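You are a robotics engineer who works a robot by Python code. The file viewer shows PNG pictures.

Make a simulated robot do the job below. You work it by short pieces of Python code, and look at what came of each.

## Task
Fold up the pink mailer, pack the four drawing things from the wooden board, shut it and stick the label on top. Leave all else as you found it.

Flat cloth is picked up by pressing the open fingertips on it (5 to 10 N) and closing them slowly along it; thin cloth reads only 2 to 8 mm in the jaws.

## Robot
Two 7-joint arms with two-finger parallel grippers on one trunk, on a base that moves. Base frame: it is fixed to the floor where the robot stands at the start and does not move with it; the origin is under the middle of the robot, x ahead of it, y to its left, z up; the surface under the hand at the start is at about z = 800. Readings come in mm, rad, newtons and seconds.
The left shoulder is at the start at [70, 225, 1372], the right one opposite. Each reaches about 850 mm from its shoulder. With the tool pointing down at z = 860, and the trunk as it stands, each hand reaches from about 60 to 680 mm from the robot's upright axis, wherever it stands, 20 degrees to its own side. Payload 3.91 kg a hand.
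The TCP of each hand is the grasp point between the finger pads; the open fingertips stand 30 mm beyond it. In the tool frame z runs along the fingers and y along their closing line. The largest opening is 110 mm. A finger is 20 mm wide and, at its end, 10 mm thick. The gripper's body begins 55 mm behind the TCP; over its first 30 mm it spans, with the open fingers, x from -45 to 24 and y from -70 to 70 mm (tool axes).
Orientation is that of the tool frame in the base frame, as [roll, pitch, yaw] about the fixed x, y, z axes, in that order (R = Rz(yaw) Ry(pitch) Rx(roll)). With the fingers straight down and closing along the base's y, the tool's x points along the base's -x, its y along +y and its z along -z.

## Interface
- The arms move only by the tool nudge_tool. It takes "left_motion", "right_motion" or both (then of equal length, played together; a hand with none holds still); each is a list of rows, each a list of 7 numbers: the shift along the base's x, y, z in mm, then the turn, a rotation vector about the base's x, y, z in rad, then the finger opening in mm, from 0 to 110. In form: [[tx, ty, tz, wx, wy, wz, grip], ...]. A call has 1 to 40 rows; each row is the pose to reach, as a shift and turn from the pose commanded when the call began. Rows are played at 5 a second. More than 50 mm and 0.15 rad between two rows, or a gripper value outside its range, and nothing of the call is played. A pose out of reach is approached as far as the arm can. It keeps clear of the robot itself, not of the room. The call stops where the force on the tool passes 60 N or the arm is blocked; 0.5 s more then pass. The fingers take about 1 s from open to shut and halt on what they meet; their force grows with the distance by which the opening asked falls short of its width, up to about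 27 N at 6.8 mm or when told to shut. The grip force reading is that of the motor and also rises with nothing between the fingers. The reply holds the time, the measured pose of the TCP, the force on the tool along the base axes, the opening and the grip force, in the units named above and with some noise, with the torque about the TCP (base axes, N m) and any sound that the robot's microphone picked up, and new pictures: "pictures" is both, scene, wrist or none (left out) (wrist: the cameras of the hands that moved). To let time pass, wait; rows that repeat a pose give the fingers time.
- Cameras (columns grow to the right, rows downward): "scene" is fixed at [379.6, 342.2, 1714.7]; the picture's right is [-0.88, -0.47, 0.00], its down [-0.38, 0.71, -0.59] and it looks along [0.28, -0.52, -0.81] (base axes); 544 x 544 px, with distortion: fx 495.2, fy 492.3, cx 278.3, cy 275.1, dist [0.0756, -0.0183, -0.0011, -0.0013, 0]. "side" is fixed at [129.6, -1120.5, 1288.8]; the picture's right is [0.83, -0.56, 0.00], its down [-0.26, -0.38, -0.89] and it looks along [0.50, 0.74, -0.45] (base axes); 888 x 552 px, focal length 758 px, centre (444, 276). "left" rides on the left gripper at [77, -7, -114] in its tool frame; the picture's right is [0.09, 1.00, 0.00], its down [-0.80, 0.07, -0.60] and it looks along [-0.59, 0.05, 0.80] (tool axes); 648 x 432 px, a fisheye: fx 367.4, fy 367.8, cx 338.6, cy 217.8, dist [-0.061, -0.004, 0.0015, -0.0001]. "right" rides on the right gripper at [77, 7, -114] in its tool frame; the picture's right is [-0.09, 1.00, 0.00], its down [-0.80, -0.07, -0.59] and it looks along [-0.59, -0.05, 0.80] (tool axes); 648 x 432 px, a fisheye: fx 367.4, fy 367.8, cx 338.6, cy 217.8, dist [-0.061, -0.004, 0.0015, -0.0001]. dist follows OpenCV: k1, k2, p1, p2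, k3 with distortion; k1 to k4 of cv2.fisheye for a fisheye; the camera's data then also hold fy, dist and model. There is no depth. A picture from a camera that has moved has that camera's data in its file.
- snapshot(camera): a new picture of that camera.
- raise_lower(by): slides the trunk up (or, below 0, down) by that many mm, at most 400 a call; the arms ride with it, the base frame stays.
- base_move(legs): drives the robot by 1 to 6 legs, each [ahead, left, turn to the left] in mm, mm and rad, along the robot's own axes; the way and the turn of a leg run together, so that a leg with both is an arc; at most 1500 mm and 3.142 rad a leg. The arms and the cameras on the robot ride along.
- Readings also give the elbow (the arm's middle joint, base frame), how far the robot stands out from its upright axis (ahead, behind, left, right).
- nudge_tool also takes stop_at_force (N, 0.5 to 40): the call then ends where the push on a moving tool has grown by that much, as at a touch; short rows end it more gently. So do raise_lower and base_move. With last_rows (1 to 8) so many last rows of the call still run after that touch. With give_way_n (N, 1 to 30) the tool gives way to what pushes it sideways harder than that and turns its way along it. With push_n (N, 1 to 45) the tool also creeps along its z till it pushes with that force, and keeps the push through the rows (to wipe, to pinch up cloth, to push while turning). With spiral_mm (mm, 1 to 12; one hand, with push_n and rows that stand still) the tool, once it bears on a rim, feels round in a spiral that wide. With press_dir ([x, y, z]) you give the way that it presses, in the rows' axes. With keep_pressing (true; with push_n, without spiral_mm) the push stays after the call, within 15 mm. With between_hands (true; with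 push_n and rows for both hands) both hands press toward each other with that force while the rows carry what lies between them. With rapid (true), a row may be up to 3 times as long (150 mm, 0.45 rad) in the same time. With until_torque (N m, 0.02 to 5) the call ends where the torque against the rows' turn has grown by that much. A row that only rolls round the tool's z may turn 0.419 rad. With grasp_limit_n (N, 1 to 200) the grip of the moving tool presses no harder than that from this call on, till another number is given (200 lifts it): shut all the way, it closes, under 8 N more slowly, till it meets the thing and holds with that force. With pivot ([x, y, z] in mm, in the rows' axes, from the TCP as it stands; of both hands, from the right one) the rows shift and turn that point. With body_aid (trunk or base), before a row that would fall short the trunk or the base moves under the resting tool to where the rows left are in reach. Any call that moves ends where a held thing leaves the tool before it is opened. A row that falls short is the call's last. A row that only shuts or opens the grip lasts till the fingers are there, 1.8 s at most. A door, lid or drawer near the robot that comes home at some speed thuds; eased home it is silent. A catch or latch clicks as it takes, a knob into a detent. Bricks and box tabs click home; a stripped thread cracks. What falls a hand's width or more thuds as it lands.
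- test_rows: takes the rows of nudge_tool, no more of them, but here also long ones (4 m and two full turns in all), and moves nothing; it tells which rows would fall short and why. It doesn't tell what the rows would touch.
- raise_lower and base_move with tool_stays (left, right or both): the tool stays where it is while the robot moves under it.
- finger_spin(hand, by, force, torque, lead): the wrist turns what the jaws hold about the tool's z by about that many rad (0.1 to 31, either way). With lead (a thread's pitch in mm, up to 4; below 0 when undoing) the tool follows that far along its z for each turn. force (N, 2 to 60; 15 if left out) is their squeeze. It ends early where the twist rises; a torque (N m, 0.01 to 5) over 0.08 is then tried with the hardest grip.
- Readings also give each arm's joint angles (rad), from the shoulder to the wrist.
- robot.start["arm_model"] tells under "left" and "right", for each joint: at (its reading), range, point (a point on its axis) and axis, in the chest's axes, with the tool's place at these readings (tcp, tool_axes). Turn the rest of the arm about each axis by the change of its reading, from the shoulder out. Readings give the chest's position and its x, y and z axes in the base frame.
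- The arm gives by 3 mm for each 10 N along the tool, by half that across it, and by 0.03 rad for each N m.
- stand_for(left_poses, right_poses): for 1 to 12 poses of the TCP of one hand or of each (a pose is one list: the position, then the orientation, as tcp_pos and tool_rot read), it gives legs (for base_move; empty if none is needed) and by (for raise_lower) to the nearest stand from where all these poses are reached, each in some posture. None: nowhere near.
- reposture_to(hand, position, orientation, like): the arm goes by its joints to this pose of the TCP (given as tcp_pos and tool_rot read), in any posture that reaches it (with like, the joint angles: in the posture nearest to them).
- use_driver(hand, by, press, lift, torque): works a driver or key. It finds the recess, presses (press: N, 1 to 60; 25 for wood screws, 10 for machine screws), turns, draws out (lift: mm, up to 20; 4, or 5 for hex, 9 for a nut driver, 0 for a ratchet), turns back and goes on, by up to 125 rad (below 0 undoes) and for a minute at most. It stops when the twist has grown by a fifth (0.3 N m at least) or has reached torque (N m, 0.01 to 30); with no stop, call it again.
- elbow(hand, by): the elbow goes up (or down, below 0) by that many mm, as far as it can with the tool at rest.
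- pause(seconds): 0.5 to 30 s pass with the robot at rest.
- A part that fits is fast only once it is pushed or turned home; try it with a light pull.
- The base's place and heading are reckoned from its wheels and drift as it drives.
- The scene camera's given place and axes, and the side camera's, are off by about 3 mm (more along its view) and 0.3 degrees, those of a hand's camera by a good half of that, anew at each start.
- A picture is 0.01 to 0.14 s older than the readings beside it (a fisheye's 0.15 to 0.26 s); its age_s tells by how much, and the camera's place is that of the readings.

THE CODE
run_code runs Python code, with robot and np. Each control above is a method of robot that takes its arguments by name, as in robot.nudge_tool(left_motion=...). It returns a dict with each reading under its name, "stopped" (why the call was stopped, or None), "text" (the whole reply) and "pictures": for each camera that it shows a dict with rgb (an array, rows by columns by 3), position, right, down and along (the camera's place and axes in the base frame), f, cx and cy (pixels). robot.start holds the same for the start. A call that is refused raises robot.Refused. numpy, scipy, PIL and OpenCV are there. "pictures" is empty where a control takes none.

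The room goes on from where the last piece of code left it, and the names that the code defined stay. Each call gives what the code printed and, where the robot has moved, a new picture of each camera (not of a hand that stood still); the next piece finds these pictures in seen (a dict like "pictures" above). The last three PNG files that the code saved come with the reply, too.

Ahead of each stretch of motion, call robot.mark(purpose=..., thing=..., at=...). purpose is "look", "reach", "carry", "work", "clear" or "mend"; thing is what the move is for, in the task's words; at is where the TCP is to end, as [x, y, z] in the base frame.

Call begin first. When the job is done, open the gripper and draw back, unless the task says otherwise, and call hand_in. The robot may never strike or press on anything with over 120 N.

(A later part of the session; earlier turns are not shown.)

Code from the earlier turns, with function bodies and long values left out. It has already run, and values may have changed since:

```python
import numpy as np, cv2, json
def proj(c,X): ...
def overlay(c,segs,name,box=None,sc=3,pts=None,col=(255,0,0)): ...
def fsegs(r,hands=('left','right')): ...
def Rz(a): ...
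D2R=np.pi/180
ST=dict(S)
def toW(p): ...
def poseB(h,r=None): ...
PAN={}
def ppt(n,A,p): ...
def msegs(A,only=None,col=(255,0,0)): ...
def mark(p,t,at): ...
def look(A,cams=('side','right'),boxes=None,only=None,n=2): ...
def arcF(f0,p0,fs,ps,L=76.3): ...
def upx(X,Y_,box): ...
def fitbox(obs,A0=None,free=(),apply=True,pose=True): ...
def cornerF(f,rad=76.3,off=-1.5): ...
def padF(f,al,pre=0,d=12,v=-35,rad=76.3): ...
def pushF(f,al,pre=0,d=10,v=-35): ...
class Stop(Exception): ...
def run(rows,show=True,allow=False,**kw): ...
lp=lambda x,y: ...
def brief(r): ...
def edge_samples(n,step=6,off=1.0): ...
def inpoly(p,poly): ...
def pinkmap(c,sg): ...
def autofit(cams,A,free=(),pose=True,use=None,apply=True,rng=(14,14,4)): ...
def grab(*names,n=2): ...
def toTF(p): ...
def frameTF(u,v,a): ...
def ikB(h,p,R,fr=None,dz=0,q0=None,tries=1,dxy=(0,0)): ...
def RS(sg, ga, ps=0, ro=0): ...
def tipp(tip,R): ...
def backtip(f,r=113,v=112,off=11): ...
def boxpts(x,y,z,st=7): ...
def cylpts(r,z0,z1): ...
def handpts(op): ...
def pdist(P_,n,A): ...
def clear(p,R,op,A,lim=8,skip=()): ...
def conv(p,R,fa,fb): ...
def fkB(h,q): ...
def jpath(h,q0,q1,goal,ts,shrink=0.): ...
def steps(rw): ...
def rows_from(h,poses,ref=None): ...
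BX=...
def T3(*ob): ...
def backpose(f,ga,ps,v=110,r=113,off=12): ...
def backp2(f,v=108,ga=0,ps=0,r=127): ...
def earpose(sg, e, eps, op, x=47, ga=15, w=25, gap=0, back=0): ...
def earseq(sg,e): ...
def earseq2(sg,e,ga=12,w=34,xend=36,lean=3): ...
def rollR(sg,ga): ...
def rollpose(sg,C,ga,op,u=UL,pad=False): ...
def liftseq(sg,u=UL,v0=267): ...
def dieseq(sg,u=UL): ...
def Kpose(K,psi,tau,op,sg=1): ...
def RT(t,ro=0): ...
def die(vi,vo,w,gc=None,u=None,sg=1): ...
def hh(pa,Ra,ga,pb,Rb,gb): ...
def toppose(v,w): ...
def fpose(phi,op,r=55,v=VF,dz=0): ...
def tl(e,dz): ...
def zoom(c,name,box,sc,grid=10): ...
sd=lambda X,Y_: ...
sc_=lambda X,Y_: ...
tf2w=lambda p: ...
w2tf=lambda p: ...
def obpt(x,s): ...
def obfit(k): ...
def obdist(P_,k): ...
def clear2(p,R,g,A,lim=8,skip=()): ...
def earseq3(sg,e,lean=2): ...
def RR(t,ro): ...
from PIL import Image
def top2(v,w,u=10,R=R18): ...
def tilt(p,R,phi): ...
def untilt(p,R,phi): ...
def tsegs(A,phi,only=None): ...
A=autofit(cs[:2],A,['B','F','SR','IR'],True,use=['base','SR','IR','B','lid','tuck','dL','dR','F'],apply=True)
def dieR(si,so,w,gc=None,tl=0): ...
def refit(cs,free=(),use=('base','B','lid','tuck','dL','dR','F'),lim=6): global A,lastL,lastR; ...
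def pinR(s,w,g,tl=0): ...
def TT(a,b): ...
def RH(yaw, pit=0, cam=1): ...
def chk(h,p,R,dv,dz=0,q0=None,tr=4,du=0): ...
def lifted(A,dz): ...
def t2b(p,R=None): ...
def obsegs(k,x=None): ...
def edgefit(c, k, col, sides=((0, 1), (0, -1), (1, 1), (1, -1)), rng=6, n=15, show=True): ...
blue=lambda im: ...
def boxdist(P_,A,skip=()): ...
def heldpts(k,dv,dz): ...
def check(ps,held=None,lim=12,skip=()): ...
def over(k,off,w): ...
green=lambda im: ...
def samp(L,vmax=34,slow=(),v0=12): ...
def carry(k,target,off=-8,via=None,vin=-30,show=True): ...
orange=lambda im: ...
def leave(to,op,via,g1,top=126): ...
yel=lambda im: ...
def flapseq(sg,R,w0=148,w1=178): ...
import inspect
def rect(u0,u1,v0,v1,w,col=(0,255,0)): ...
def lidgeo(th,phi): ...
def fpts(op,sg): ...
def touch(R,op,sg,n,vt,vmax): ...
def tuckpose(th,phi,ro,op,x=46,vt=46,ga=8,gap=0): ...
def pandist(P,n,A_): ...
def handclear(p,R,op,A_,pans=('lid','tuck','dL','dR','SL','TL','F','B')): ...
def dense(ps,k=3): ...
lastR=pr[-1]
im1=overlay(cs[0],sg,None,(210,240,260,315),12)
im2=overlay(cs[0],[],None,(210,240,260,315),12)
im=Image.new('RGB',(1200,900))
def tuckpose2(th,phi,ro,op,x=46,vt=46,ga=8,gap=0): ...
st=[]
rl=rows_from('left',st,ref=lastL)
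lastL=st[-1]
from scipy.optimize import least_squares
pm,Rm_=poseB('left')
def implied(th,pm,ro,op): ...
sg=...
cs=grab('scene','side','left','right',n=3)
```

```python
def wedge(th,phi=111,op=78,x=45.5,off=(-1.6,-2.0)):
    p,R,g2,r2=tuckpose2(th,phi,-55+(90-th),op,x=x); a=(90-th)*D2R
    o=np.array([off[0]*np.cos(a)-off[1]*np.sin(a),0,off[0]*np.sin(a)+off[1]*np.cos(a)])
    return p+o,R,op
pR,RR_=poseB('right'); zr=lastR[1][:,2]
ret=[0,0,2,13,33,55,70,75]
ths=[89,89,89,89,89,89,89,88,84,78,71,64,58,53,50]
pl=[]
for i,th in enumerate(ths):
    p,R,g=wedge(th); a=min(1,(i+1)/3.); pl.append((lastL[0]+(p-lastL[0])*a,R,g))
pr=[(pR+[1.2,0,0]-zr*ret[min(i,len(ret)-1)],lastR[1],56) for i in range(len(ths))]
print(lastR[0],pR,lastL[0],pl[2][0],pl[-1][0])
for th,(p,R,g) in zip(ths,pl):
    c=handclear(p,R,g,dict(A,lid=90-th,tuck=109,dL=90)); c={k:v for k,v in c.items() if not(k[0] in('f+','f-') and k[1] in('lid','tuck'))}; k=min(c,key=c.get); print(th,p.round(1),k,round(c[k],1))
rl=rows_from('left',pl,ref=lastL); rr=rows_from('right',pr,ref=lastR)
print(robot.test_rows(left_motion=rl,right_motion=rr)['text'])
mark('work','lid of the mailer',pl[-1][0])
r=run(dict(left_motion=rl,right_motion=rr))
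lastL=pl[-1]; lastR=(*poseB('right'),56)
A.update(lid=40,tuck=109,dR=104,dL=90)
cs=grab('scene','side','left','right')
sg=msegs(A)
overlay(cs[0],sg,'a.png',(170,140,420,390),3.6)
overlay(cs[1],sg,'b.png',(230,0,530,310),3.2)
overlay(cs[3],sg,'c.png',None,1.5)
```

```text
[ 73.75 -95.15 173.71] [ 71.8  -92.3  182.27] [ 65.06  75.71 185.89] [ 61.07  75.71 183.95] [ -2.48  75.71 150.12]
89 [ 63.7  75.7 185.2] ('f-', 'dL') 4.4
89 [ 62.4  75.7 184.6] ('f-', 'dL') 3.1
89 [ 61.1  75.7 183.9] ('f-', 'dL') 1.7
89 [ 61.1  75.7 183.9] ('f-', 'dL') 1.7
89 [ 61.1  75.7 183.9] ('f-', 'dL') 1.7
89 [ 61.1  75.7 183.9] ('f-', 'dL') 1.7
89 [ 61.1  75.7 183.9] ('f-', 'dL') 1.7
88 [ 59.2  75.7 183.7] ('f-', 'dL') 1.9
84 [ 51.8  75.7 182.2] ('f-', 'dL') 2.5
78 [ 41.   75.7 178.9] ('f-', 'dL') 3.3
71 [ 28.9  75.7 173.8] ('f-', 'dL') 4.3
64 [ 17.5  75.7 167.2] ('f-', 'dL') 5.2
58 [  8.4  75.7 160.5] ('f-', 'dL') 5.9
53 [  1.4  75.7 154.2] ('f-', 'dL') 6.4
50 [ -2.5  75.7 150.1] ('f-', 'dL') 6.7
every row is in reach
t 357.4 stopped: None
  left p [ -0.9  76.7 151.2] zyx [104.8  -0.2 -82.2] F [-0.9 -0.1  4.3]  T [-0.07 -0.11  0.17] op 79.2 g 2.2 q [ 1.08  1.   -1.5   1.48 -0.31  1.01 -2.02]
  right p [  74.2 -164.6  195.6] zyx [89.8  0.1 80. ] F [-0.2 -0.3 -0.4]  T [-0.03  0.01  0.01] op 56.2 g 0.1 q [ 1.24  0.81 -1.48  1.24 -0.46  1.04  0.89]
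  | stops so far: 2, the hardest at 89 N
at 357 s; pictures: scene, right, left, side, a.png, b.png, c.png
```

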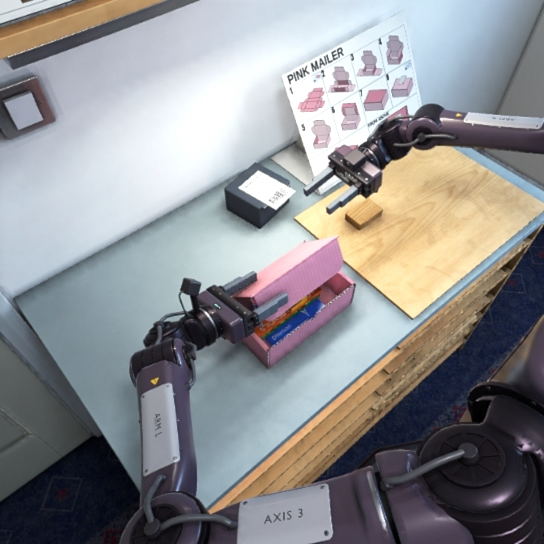

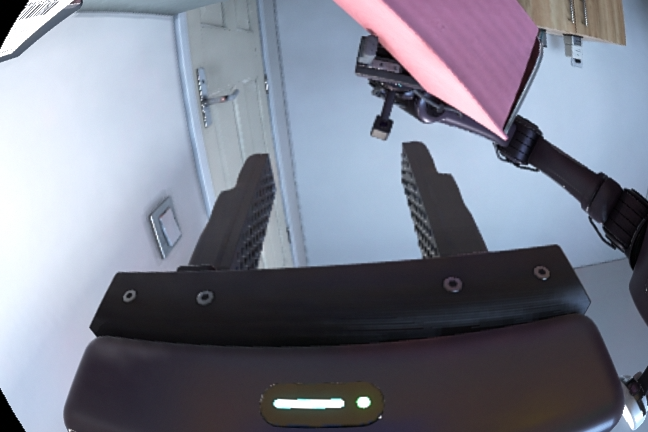

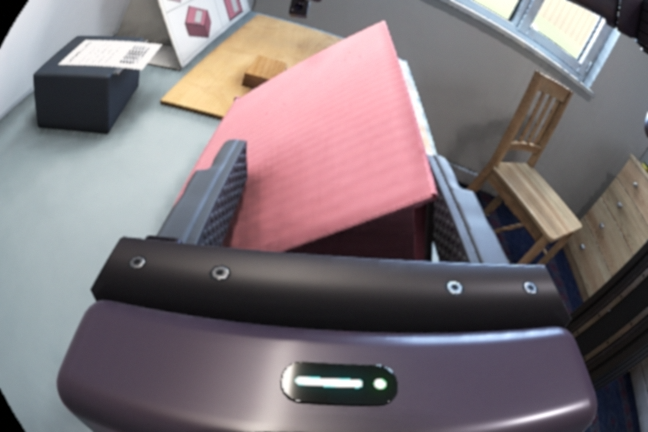

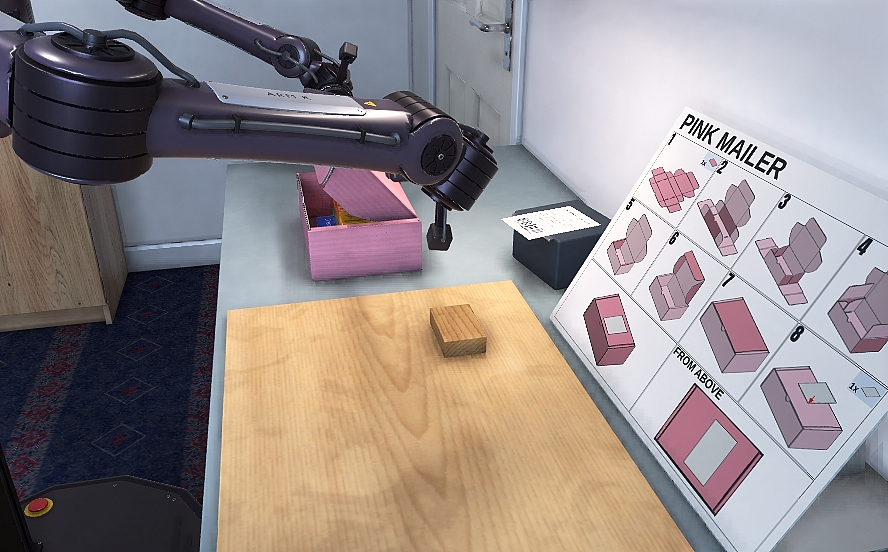

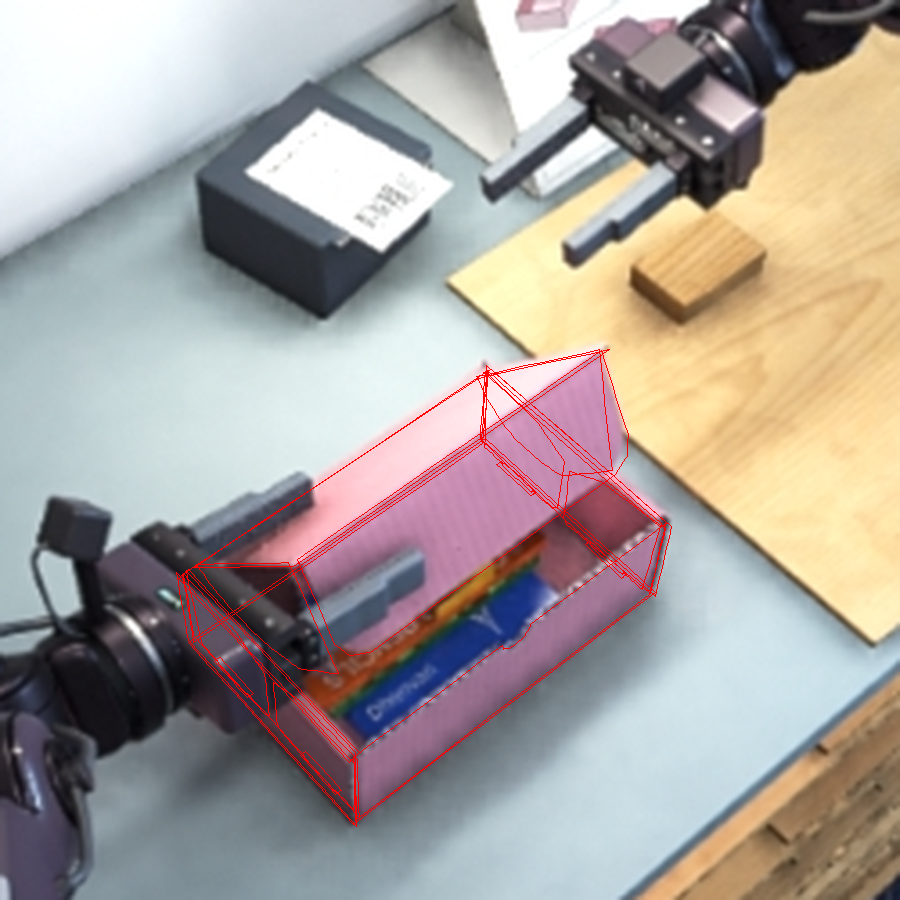

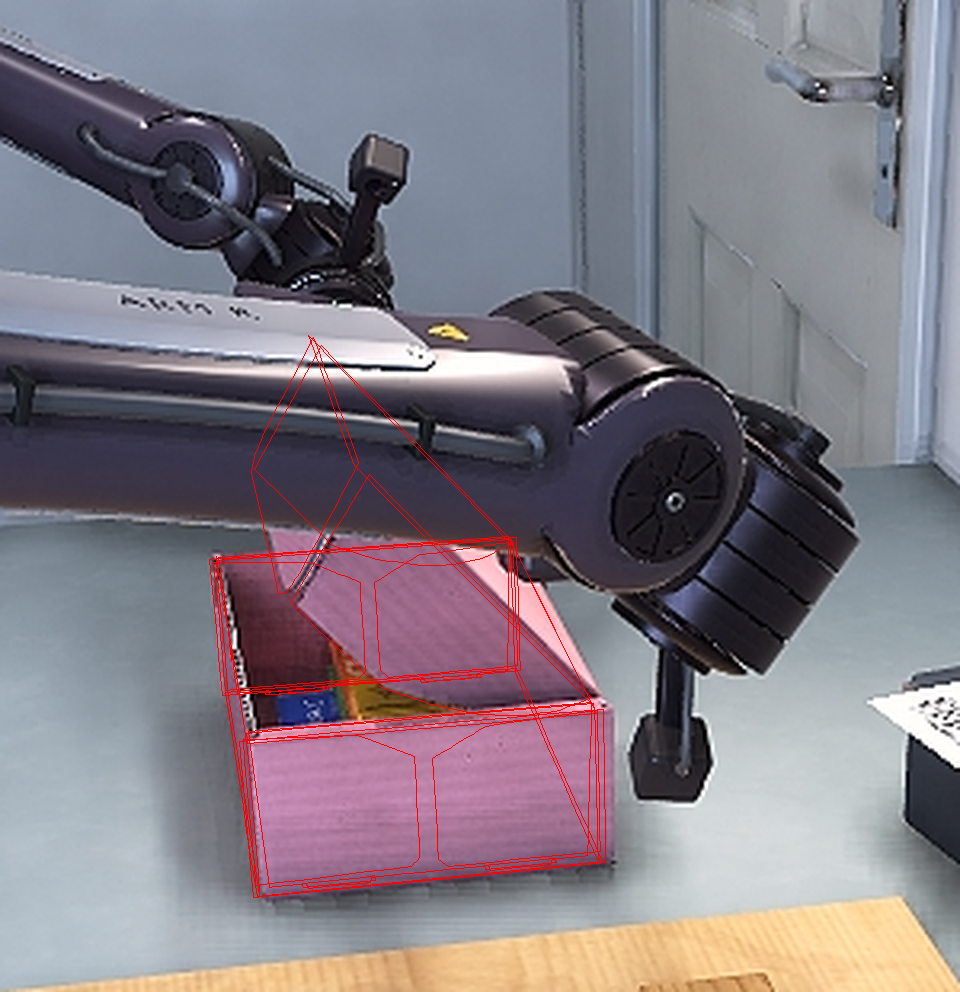

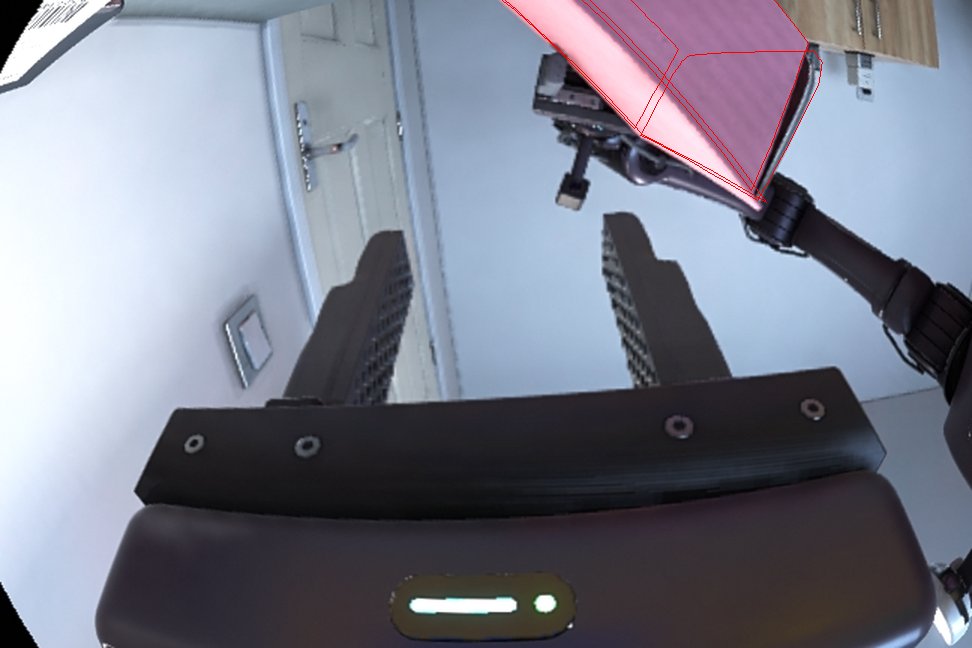

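```python
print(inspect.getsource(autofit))
cs=grab('scene','side','left','right',n=4)
refit(cs,free=(),use=('base','F','SR','TR'))
print(BX)
sg=msegs(A,['base','F','SR','TR','lid','tuck','dR','dL','TL'])
overlay(cs[0],sg,'a.png',(230,225,370,375),6.5)
overlay(cs[1],sg,'b.png',(285,155,435,290),7)
overlay(cs[2],sg,'c.png',(200,0,520,290),3)
```

```text
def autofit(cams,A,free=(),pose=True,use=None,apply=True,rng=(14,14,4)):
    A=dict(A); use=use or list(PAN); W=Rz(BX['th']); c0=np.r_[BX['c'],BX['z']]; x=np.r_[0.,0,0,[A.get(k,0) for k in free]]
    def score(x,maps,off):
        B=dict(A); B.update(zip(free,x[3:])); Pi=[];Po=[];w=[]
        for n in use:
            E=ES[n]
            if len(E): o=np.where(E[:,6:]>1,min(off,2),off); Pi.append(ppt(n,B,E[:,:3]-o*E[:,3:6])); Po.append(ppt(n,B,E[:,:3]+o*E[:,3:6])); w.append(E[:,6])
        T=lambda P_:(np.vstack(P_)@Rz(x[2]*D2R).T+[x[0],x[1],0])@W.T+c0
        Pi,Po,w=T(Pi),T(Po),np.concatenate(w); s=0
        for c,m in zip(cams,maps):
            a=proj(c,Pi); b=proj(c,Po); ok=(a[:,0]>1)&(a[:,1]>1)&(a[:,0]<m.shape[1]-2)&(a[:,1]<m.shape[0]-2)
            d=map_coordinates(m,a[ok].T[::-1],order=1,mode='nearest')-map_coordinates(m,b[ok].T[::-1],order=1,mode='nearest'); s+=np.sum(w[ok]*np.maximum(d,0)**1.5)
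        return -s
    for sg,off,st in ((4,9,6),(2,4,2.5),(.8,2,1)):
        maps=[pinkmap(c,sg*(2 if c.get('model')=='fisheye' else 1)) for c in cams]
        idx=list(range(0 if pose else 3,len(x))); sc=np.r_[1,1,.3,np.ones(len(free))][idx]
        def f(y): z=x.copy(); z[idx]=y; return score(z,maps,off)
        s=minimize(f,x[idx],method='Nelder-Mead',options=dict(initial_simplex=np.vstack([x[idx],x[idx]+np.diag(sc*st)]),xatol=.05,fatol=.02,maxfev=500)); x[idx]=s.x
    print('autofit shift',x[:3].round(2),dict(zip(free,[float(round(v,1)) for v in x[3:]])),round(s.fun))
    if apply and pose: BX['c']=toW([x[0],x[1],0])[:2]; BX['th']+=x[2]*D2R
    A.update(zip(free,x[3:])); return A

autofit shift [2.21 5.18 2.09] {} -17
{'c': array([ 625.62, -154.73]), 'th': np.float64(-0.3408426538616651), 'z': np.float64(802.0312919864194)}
at 357 s; pictures: a.png, b.png, c.png
```

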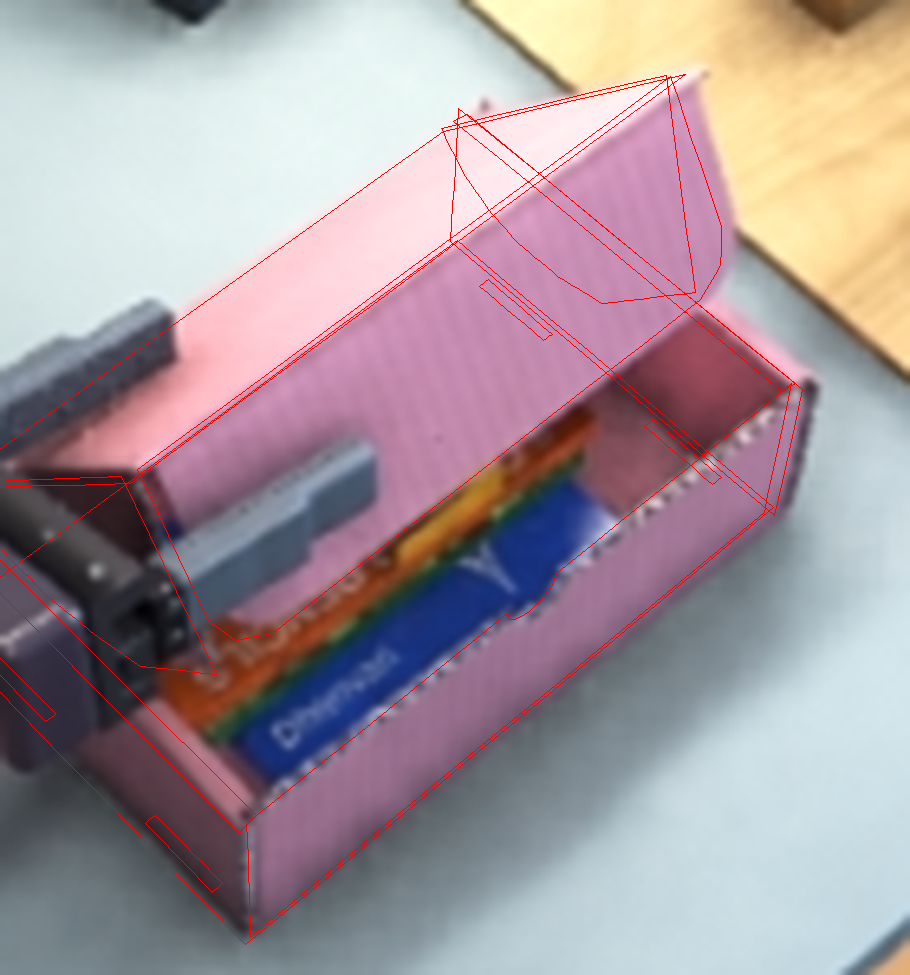

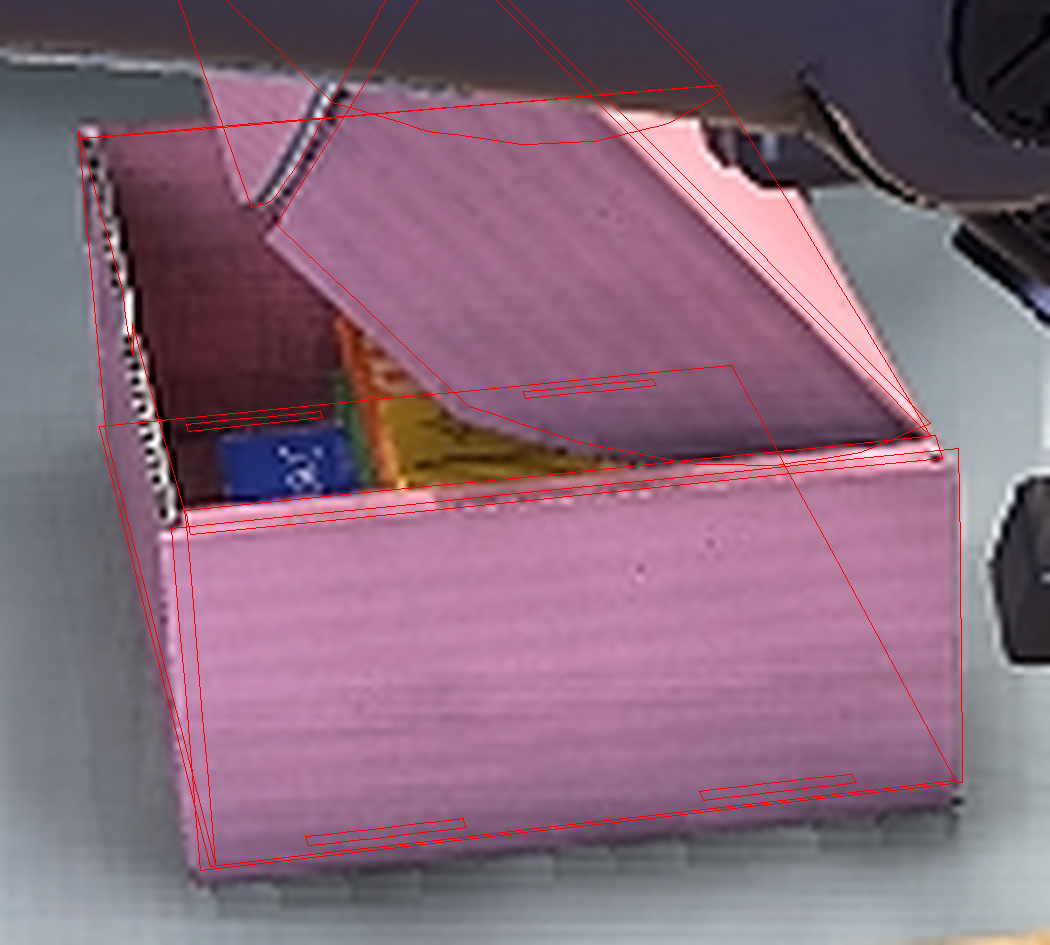

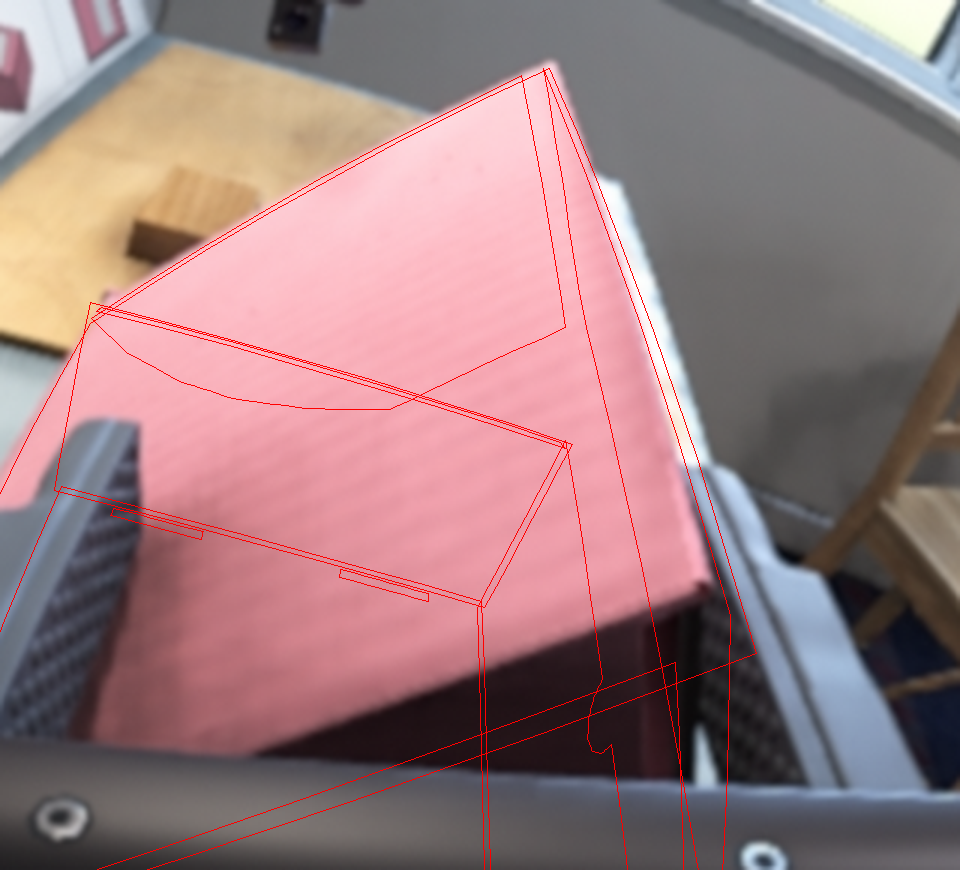

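```python
def setBX(c,th):
    global lastL,lastR
    o=dict(BX); o['c']=BX['c'].copy(); BX['c']=np.array(c,float); BX['th']=th
    lastL=(*conv(lastL[0],lastL[1],o,BX),lastL[2]); lastR=(*conv(lastR[0],lastR[1],o,BX),lastR[2])
setBX([621.65,-158.74],-0.3772548776685553)
print(lastL[0])
def lmfit(obs,apply=True):
    def res(x):
        return np.concatenate([proj(c,toW(Rz(x[2]*D2R)@np.array(P,float)+[x[0],x[1],0])[None])[0]-np.array(uv) for c,uv,P in obs])
    s=least_squares(res,[0,0,0]); print('shift',s.x.round(2),'res',s.fun.round(1))
    if apply: setBX(toW([s.x[0],s.x[1],0])[:2],BX['th']+s.x[2]*D2R)
sd=lambda x,y:(cs[1],(285+x/7-.5,155+y/7-.5)); sc_=lambda x,y:(cs[0],(230+x/6.5-.5,225+y/6.5-.5))
print({n:ppt(n,A,PAN[n][3]).round(1).tolist() for n in ('SR','TR','IR')})
obs=[(*sd(160,535),(-77.5,-119.8,76)),(*sd(958,455),(77.5,-119.8,76)),(*sd(958,812),(77.5,-119.8,-2.6)),(*sd(193,885),(-77.5,-119.8,-2.6)),(*sd(78,128),(-77.5,119.8,76)),
     (*sc_(818,382),(-77.5,-119.8,76)),(*sc_(485,100),(77.5,-119.8,76)),(*sc_(252,940),(-77.5,119.8,-2.6)),(*sc_(245,835),(-77.5,119.8,76))]
lmfit(obs)
sg=msegs(A,['F','SR','TR','lid','tuck','dR','dL','TL'])
overlay(cs[0],sg,'a.png',(230,225,370,375),6.5)
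overlay(cs[1],sg,'b.png',(285,155,435,290),7)
overlay(cs[2],sg,'c.png',(200,0,520,290),3)
pm,Rm_=poseB('left'); print(pm,implied(50,pm,-15,79.2))
```

```text
[ -2.48  75.71 150.12]
{'SR': [[-78.5, -117.0, -1.3], [-78.5, -117.0, 73.4], [78.5, -117.0, 73.4], [78.5, -117.0, -1.3]], 'TR': [[-75.0, -117.9, 72.2], [-75.0, -111.2, 74.3], [75.0, -111.2, 74.3], [75.0, -117.9, 72.2]], 'IR': [[-74.0, -112.9, 75.6], [-71.0, -112.9, 1.1], [-55.0, -112.9, 1.1], [-54.0, -112.9, -1.4], [-27.0, -112.9, -1.4], [-26.0, -112.9, 1.1], [26.0, -112.9, 1.1], [27.0, -112.9, -1.4], [54.0, -112.9, -1.4], [55.0, -112.9, 1.1], [71.0, -112.9, 1.1], [74.0, -112.9, 75.6]]}
shift [1.69 0.64 1.08] res [ 0.6 -0.8 -1.1  0.  -0.5 -0.6  0.4  0.8 -0.5 -0.5  0.4 -0.6  0.1 -0.6 -0.5  0.6 -0.1 -1.3]
[ -1.13  76.11 151.17] (array([112.72,  46.26]), (np.float64(1.3771215931257612), np.float64(68.27442305303184)))
at 357 s; pictures: a.png, b.png, c.png
```

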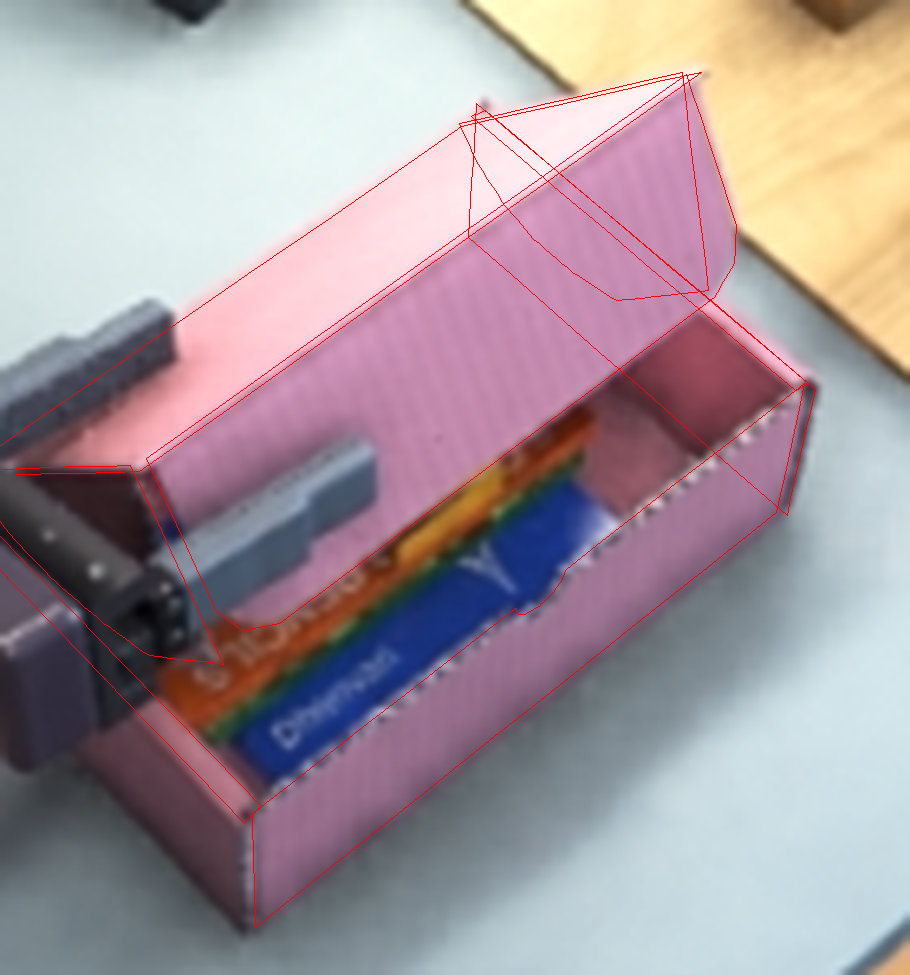

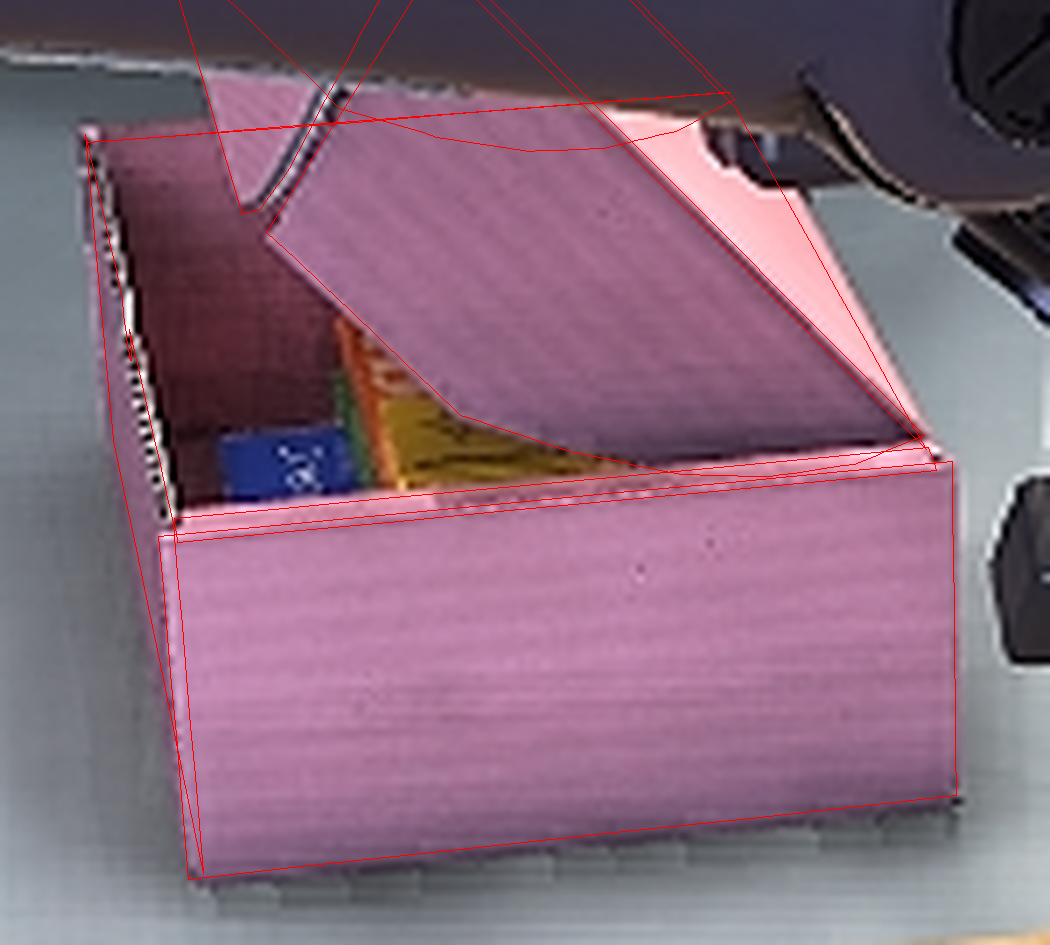

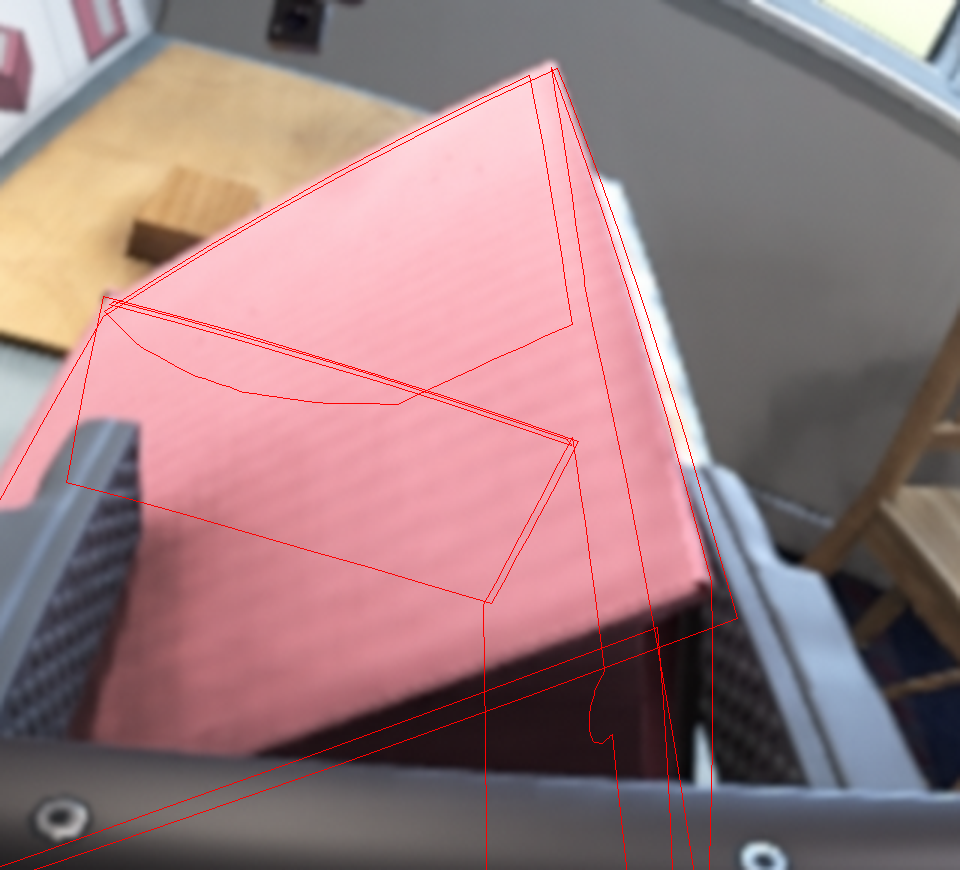

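```python
pw=wedge(50)[0]; d0=lastL[0]-pw; print(d0)
pl=[]
for i,th in enumerate([47,42,37,34,32.5]):
    p,R,g=wedge(th); pl.append((p+d0*[1,1,1]*max(.5,1-(i+1)*.15),R,g))
rl=rows_from('left',pl,ref=lastL); print(np.round(rl,2))
mark('work','lid of the mailer',pl[-1][0])
r=run(dict(left_motion=rl))
lastL=pl[-1]
A.update(lid=90-32.5)
cs=grab('scene','side','left',n=4)
sg=msegs(A,['F','SR','TR','lid','tuck','dR','dL','TL'])
overlay(cs[0],sg,'a.png',(230,225,370,375),6.5)
overlay(cs[1],sg,'b.png',(285,155,435,290),7)
overlay(cs[1],[],'c.png',(285,155,385,250),10)
pm,Rm_=poseB('left'); print(pm,implied(32.5,pm,2.5,ST['left_opening']))
```

```text
[-0.27 -0.57  0.  ]
[[ -3.4    1.37  -4.26  -0.02  -0.05   0.01  78.  ]
 [ -8.65   3.42 -11.78  -0.05  -0.13  -0.    78.  ]
 [-13.26   5.24 -19.77  -0.08  -0.21  -0.01  78.  ]
 [-15.73   6.2  -24.76  -0.1   -0.26  -0.02  78.  ]
 [-16.88   6.63 -27.31  -0.11  -0.28  -0.02  78.  ]]
t 358.7 stopped: None
  left p [-20.7  75.8 123.4] zyx [ 87.1  -0.1 -82.5] F [-1.3 -0.6  4.8]  T [-0.09 -0.17  0.15] op 79.0 g 2.9 q [ 1.05  1.02 -1.58  1.5  -0.19  1.   -2.32]
  right p [  69.5 -166.4  195.5] zyx [89.6 -1.  80. ] F [-0.  -0.9  0.2]  T [-0.02  0.02 -0.01] op 56.2 g 0.1 q [ 1.24  0.81 -1.48  1.24 -0.46  1.04  0.89]
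  | stops so far: 2, the hardest at 89 N
[-20.67  75.83 123.37] (array([111.94,  47.26]), (np.float64(-0.04022509154953946), np.float64(68.48486891174096)))
at 359 s; pictures: scene, left, side, a.png, b.png, c.png
```

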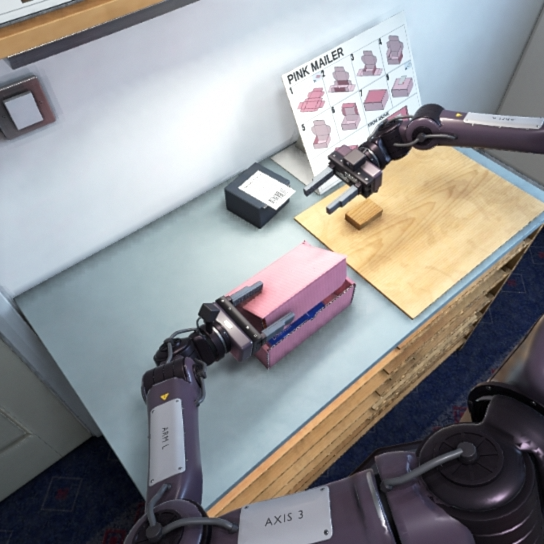

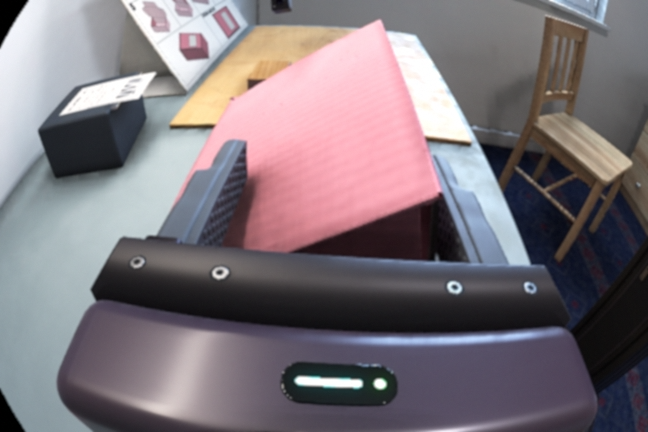

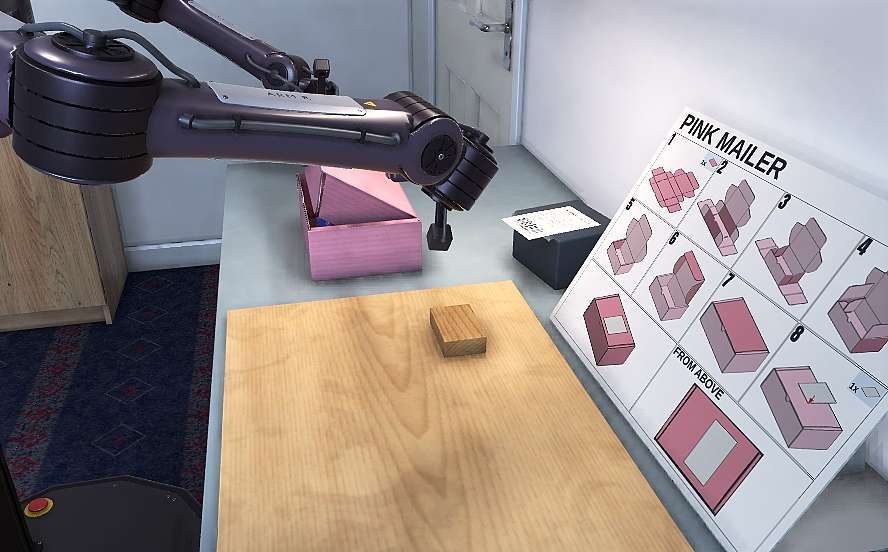

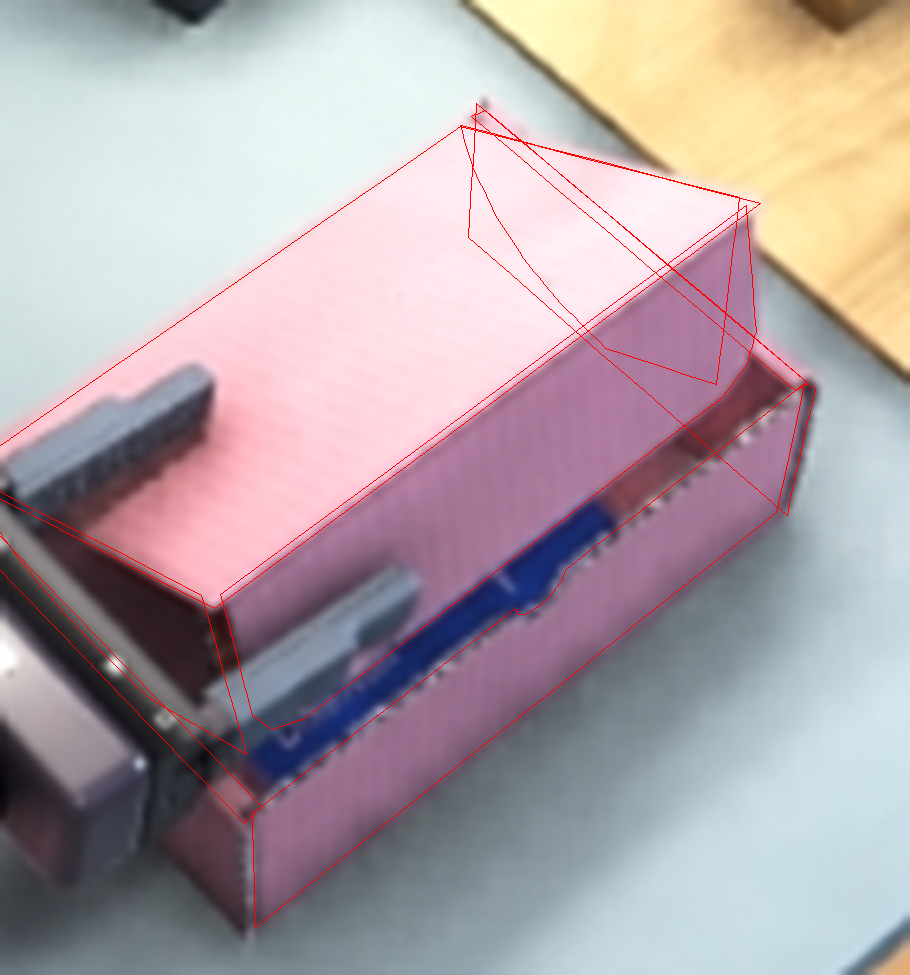

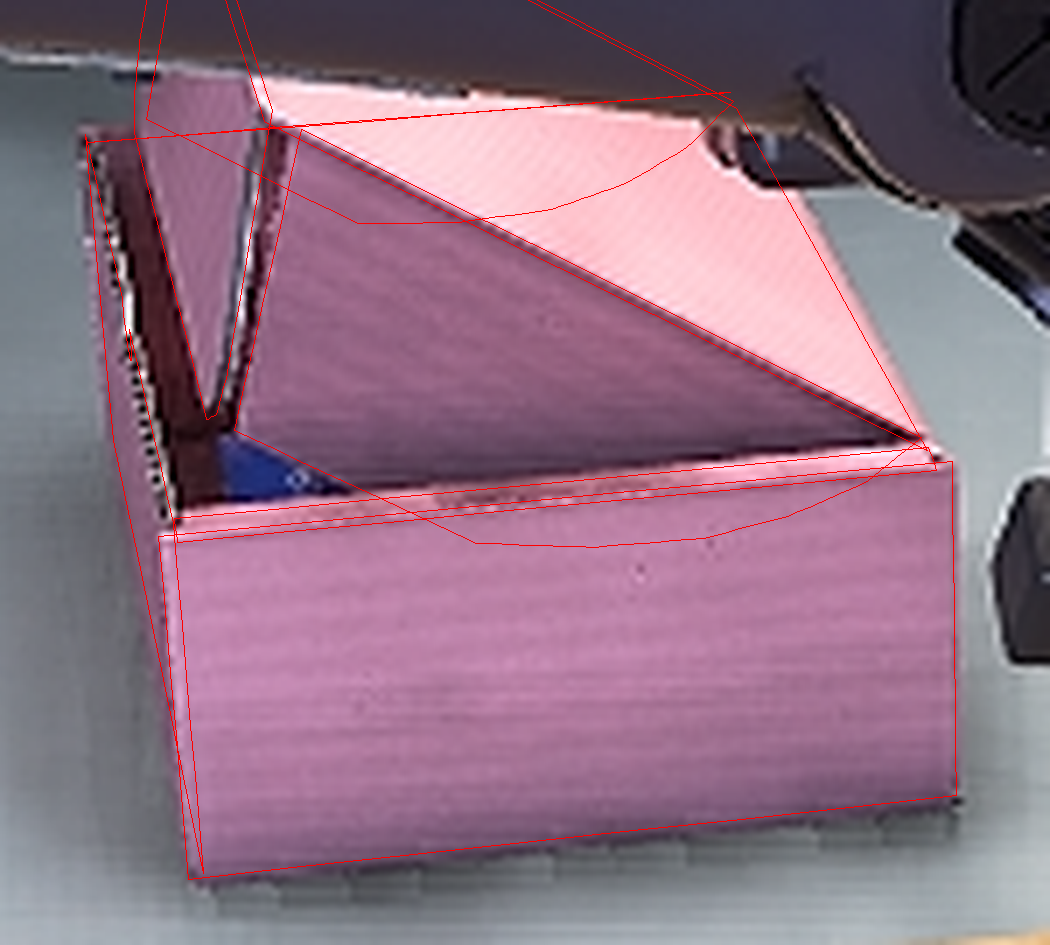

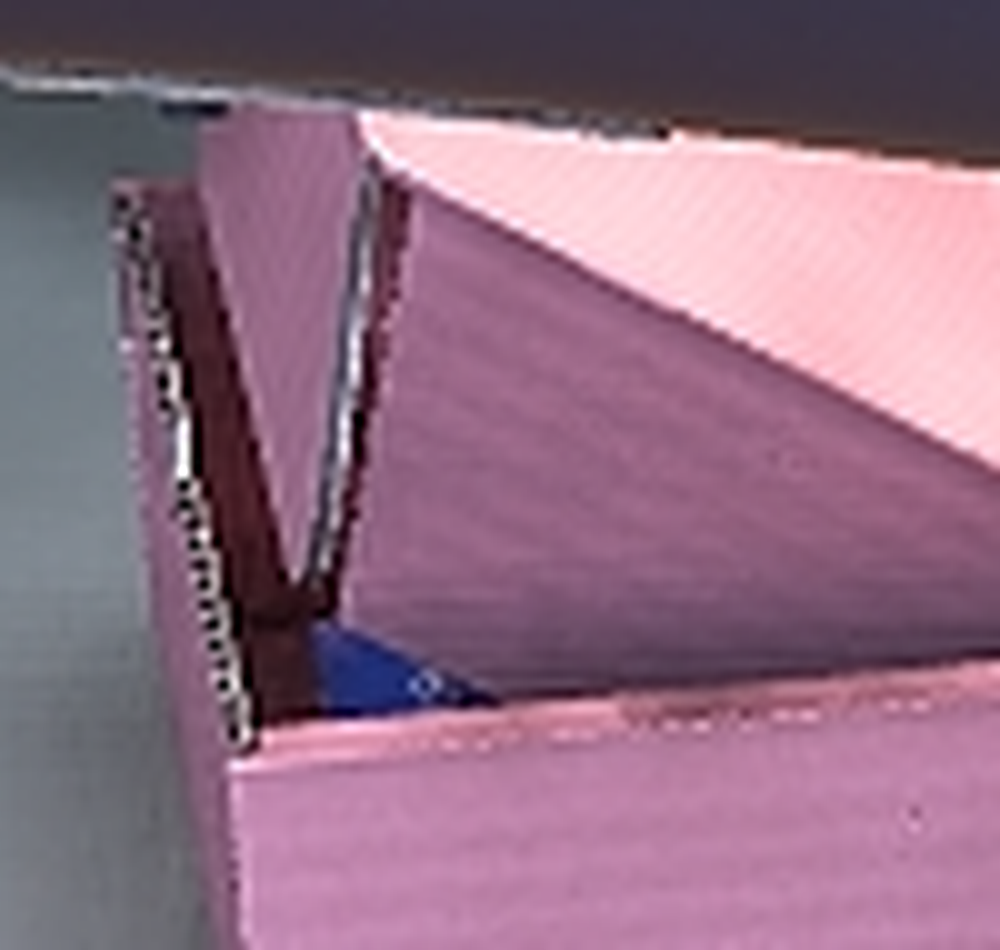

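```python
def lidpose(th,ro,op,r,vt=46,ga=8,press=0):
    R=RS(1,ga,0,ro); H,dl,nl,C,dt,nt=lidgeo(th,90); q,v0=touch(R,op,-1,nl,vt,107); qi=R@np.array([-10,-(op/2+.5),30])
    p=H+(r-qi@dl)*dl+(1.5-press-q@nl)*nl; p[1]=v0
    return p,R,op
pl=[]
for th in (30.5,28,25.5,23.5):
    p,R,g=wedge(th); pl.append((p+d0*.5,R,g))
p,R,g=pl[-1]; H,dl,nl,*_=lidgeo(23.5,90); qi=p+R@np.array([-10,-(78/2+.5),30]); r0=(qi-H)@dl; pr0=1.5-(qi-H)@nl; print(r0,pr0)
for th,ro,op in [(22.5,9,84),(21.3,6,90),(20,3.5,96),(18,2,102),(15,2,102),(11.5,2,102),(8,2,102),(5,2,102),(3,2,102)]:
    pl.append(lidpose(th,ro,op,r0,press=pr0+1))
tl=[30.5,28,25.5,23.5,22.5,21.3,20,18,15,11.5,8,5,3]
for th,(p,R,g) in zip(tl,pl):
    c=handclear(p,R,g,dict(A,lid=90-th,tuck=100)); c={k:v for k,v in c.items() if not(k[0] in('f+','f-') and k[1] in('lid','tuck'))}; ks=sorted(c,key=c.get)[:3]; print(th,p.round(1),g,[(k,round(c[k],1)) for k in ks], 'minw',min((Q@R.T+p)[:,2].min() for Q in handpts(g).values()).round(0))
rl=rows_from('left',pl,ref=lastL); print(robot.test_rows(left_motion=rl)['text'])
```

```text
68.7456844745951 0.9979212496331844
30.5 [-22.4  75.4 119.4] 78 [(('f+', 'dL'), np.float64(6.3)), (('f-', 'dL'), np.float64(8.5)), (('f+m', 'dL'), np.float64(11.6))] minw 82.0
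28 [-24.2  75.4 115. ] 78 [(('f+', 'dL'), np.float64(5.9)), (('f-', 'dL'), np.float64(8.7)), (('f+m', 'dL'), np.float64(11.6))] minw 77.0
25.5 [-25.7  75.4 110.6] 78 [(('f+', 'dL'), np.float64(5.6)), (('f-', 'dL'), np.float64(8.8)), (('f+m', 'dL'), np.float64(11.6))] minw 72.0
23.5 [-26.8  75.4 107. ] 78 [(('f+', 'dL'), np.float64(5.3)), (('f+', 'F'), np.float64(8.5)), (('f-', 'dL'), np.float64(9.0))] minw 68.0
22.5 [-30.5  75.7 106.2] 84 [(('f-', 'dL'), np.float64(7.9)), (('f+', 'F'), np.float64(9.4)), (('f-m', 'dL'), np.float64(11.8))] minw 68.0
21.3 [-33.8  75.7 106.8] 90 [(('f-', 'dL'), np.float64(7.9)), (('f-m', 'dL'), np.float64(12.0)), (('f-m', 'lid'), np.float64(12.6))] minw 69.0
20 [-37.1  75.7 107.2] 96 [(('f-', 'dL'), np.float64(7.9)), (('f-m', 'dL'), np.float64(12.3)), (('f-m', 'lid'), np.float64(12.8))] minw 70.0
18 [-40.7  75.7 106.1] 102 [(('f-', 'dL'), np.float64(7.9)), (('f-m', 'dL'), np.float64(12.4)), (('f-m', 'lid'), np.float64(13.0))] minw 69.0
15 [-41.6  75.7 102.6] 102 [(('f-', 'dL'), np.float64(8.0)), (('f-m', 'dL'), np.float64(12.5)), (('f-m', 'lid'), np.float64(13.1))] minw 66.0
11.5 [-42.6  75.7  98.5] 102 [(('f-', 'dL'), np.float64(8.0)), (('f-m', 'dL'), np.float64(12.6)), (('f-m', 'lid'), np.float64(13.2))] minw 62.0
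8 [-43.3  75.7  94.4] 102 [(('f-', 'dL'), np.float64(8.1)), (('f-m', 'dL'), np.float64(12.7)), (('f-m', 'lid'), np.float64(13.2))] minw 58.0
5 [-43.6  75.7  90.8] 102 [(('f-', 'dL'), np.float64(8.1)), (('f-', 'TL'), np.float64(10.6)), (('f-m', 'TL'), np.float64(10.9))] minw 54.0
3 [-43.8  75.7  88.4] 102 [(('f-', 'dL'), np.float64(8.1)), (('f-', 'TL'), np.float64(8.4)), (('f-m', 'TL'), np.float64(8.6))] minw 52.0
every row is in reach
at 359 s; pictures: scene, side
```

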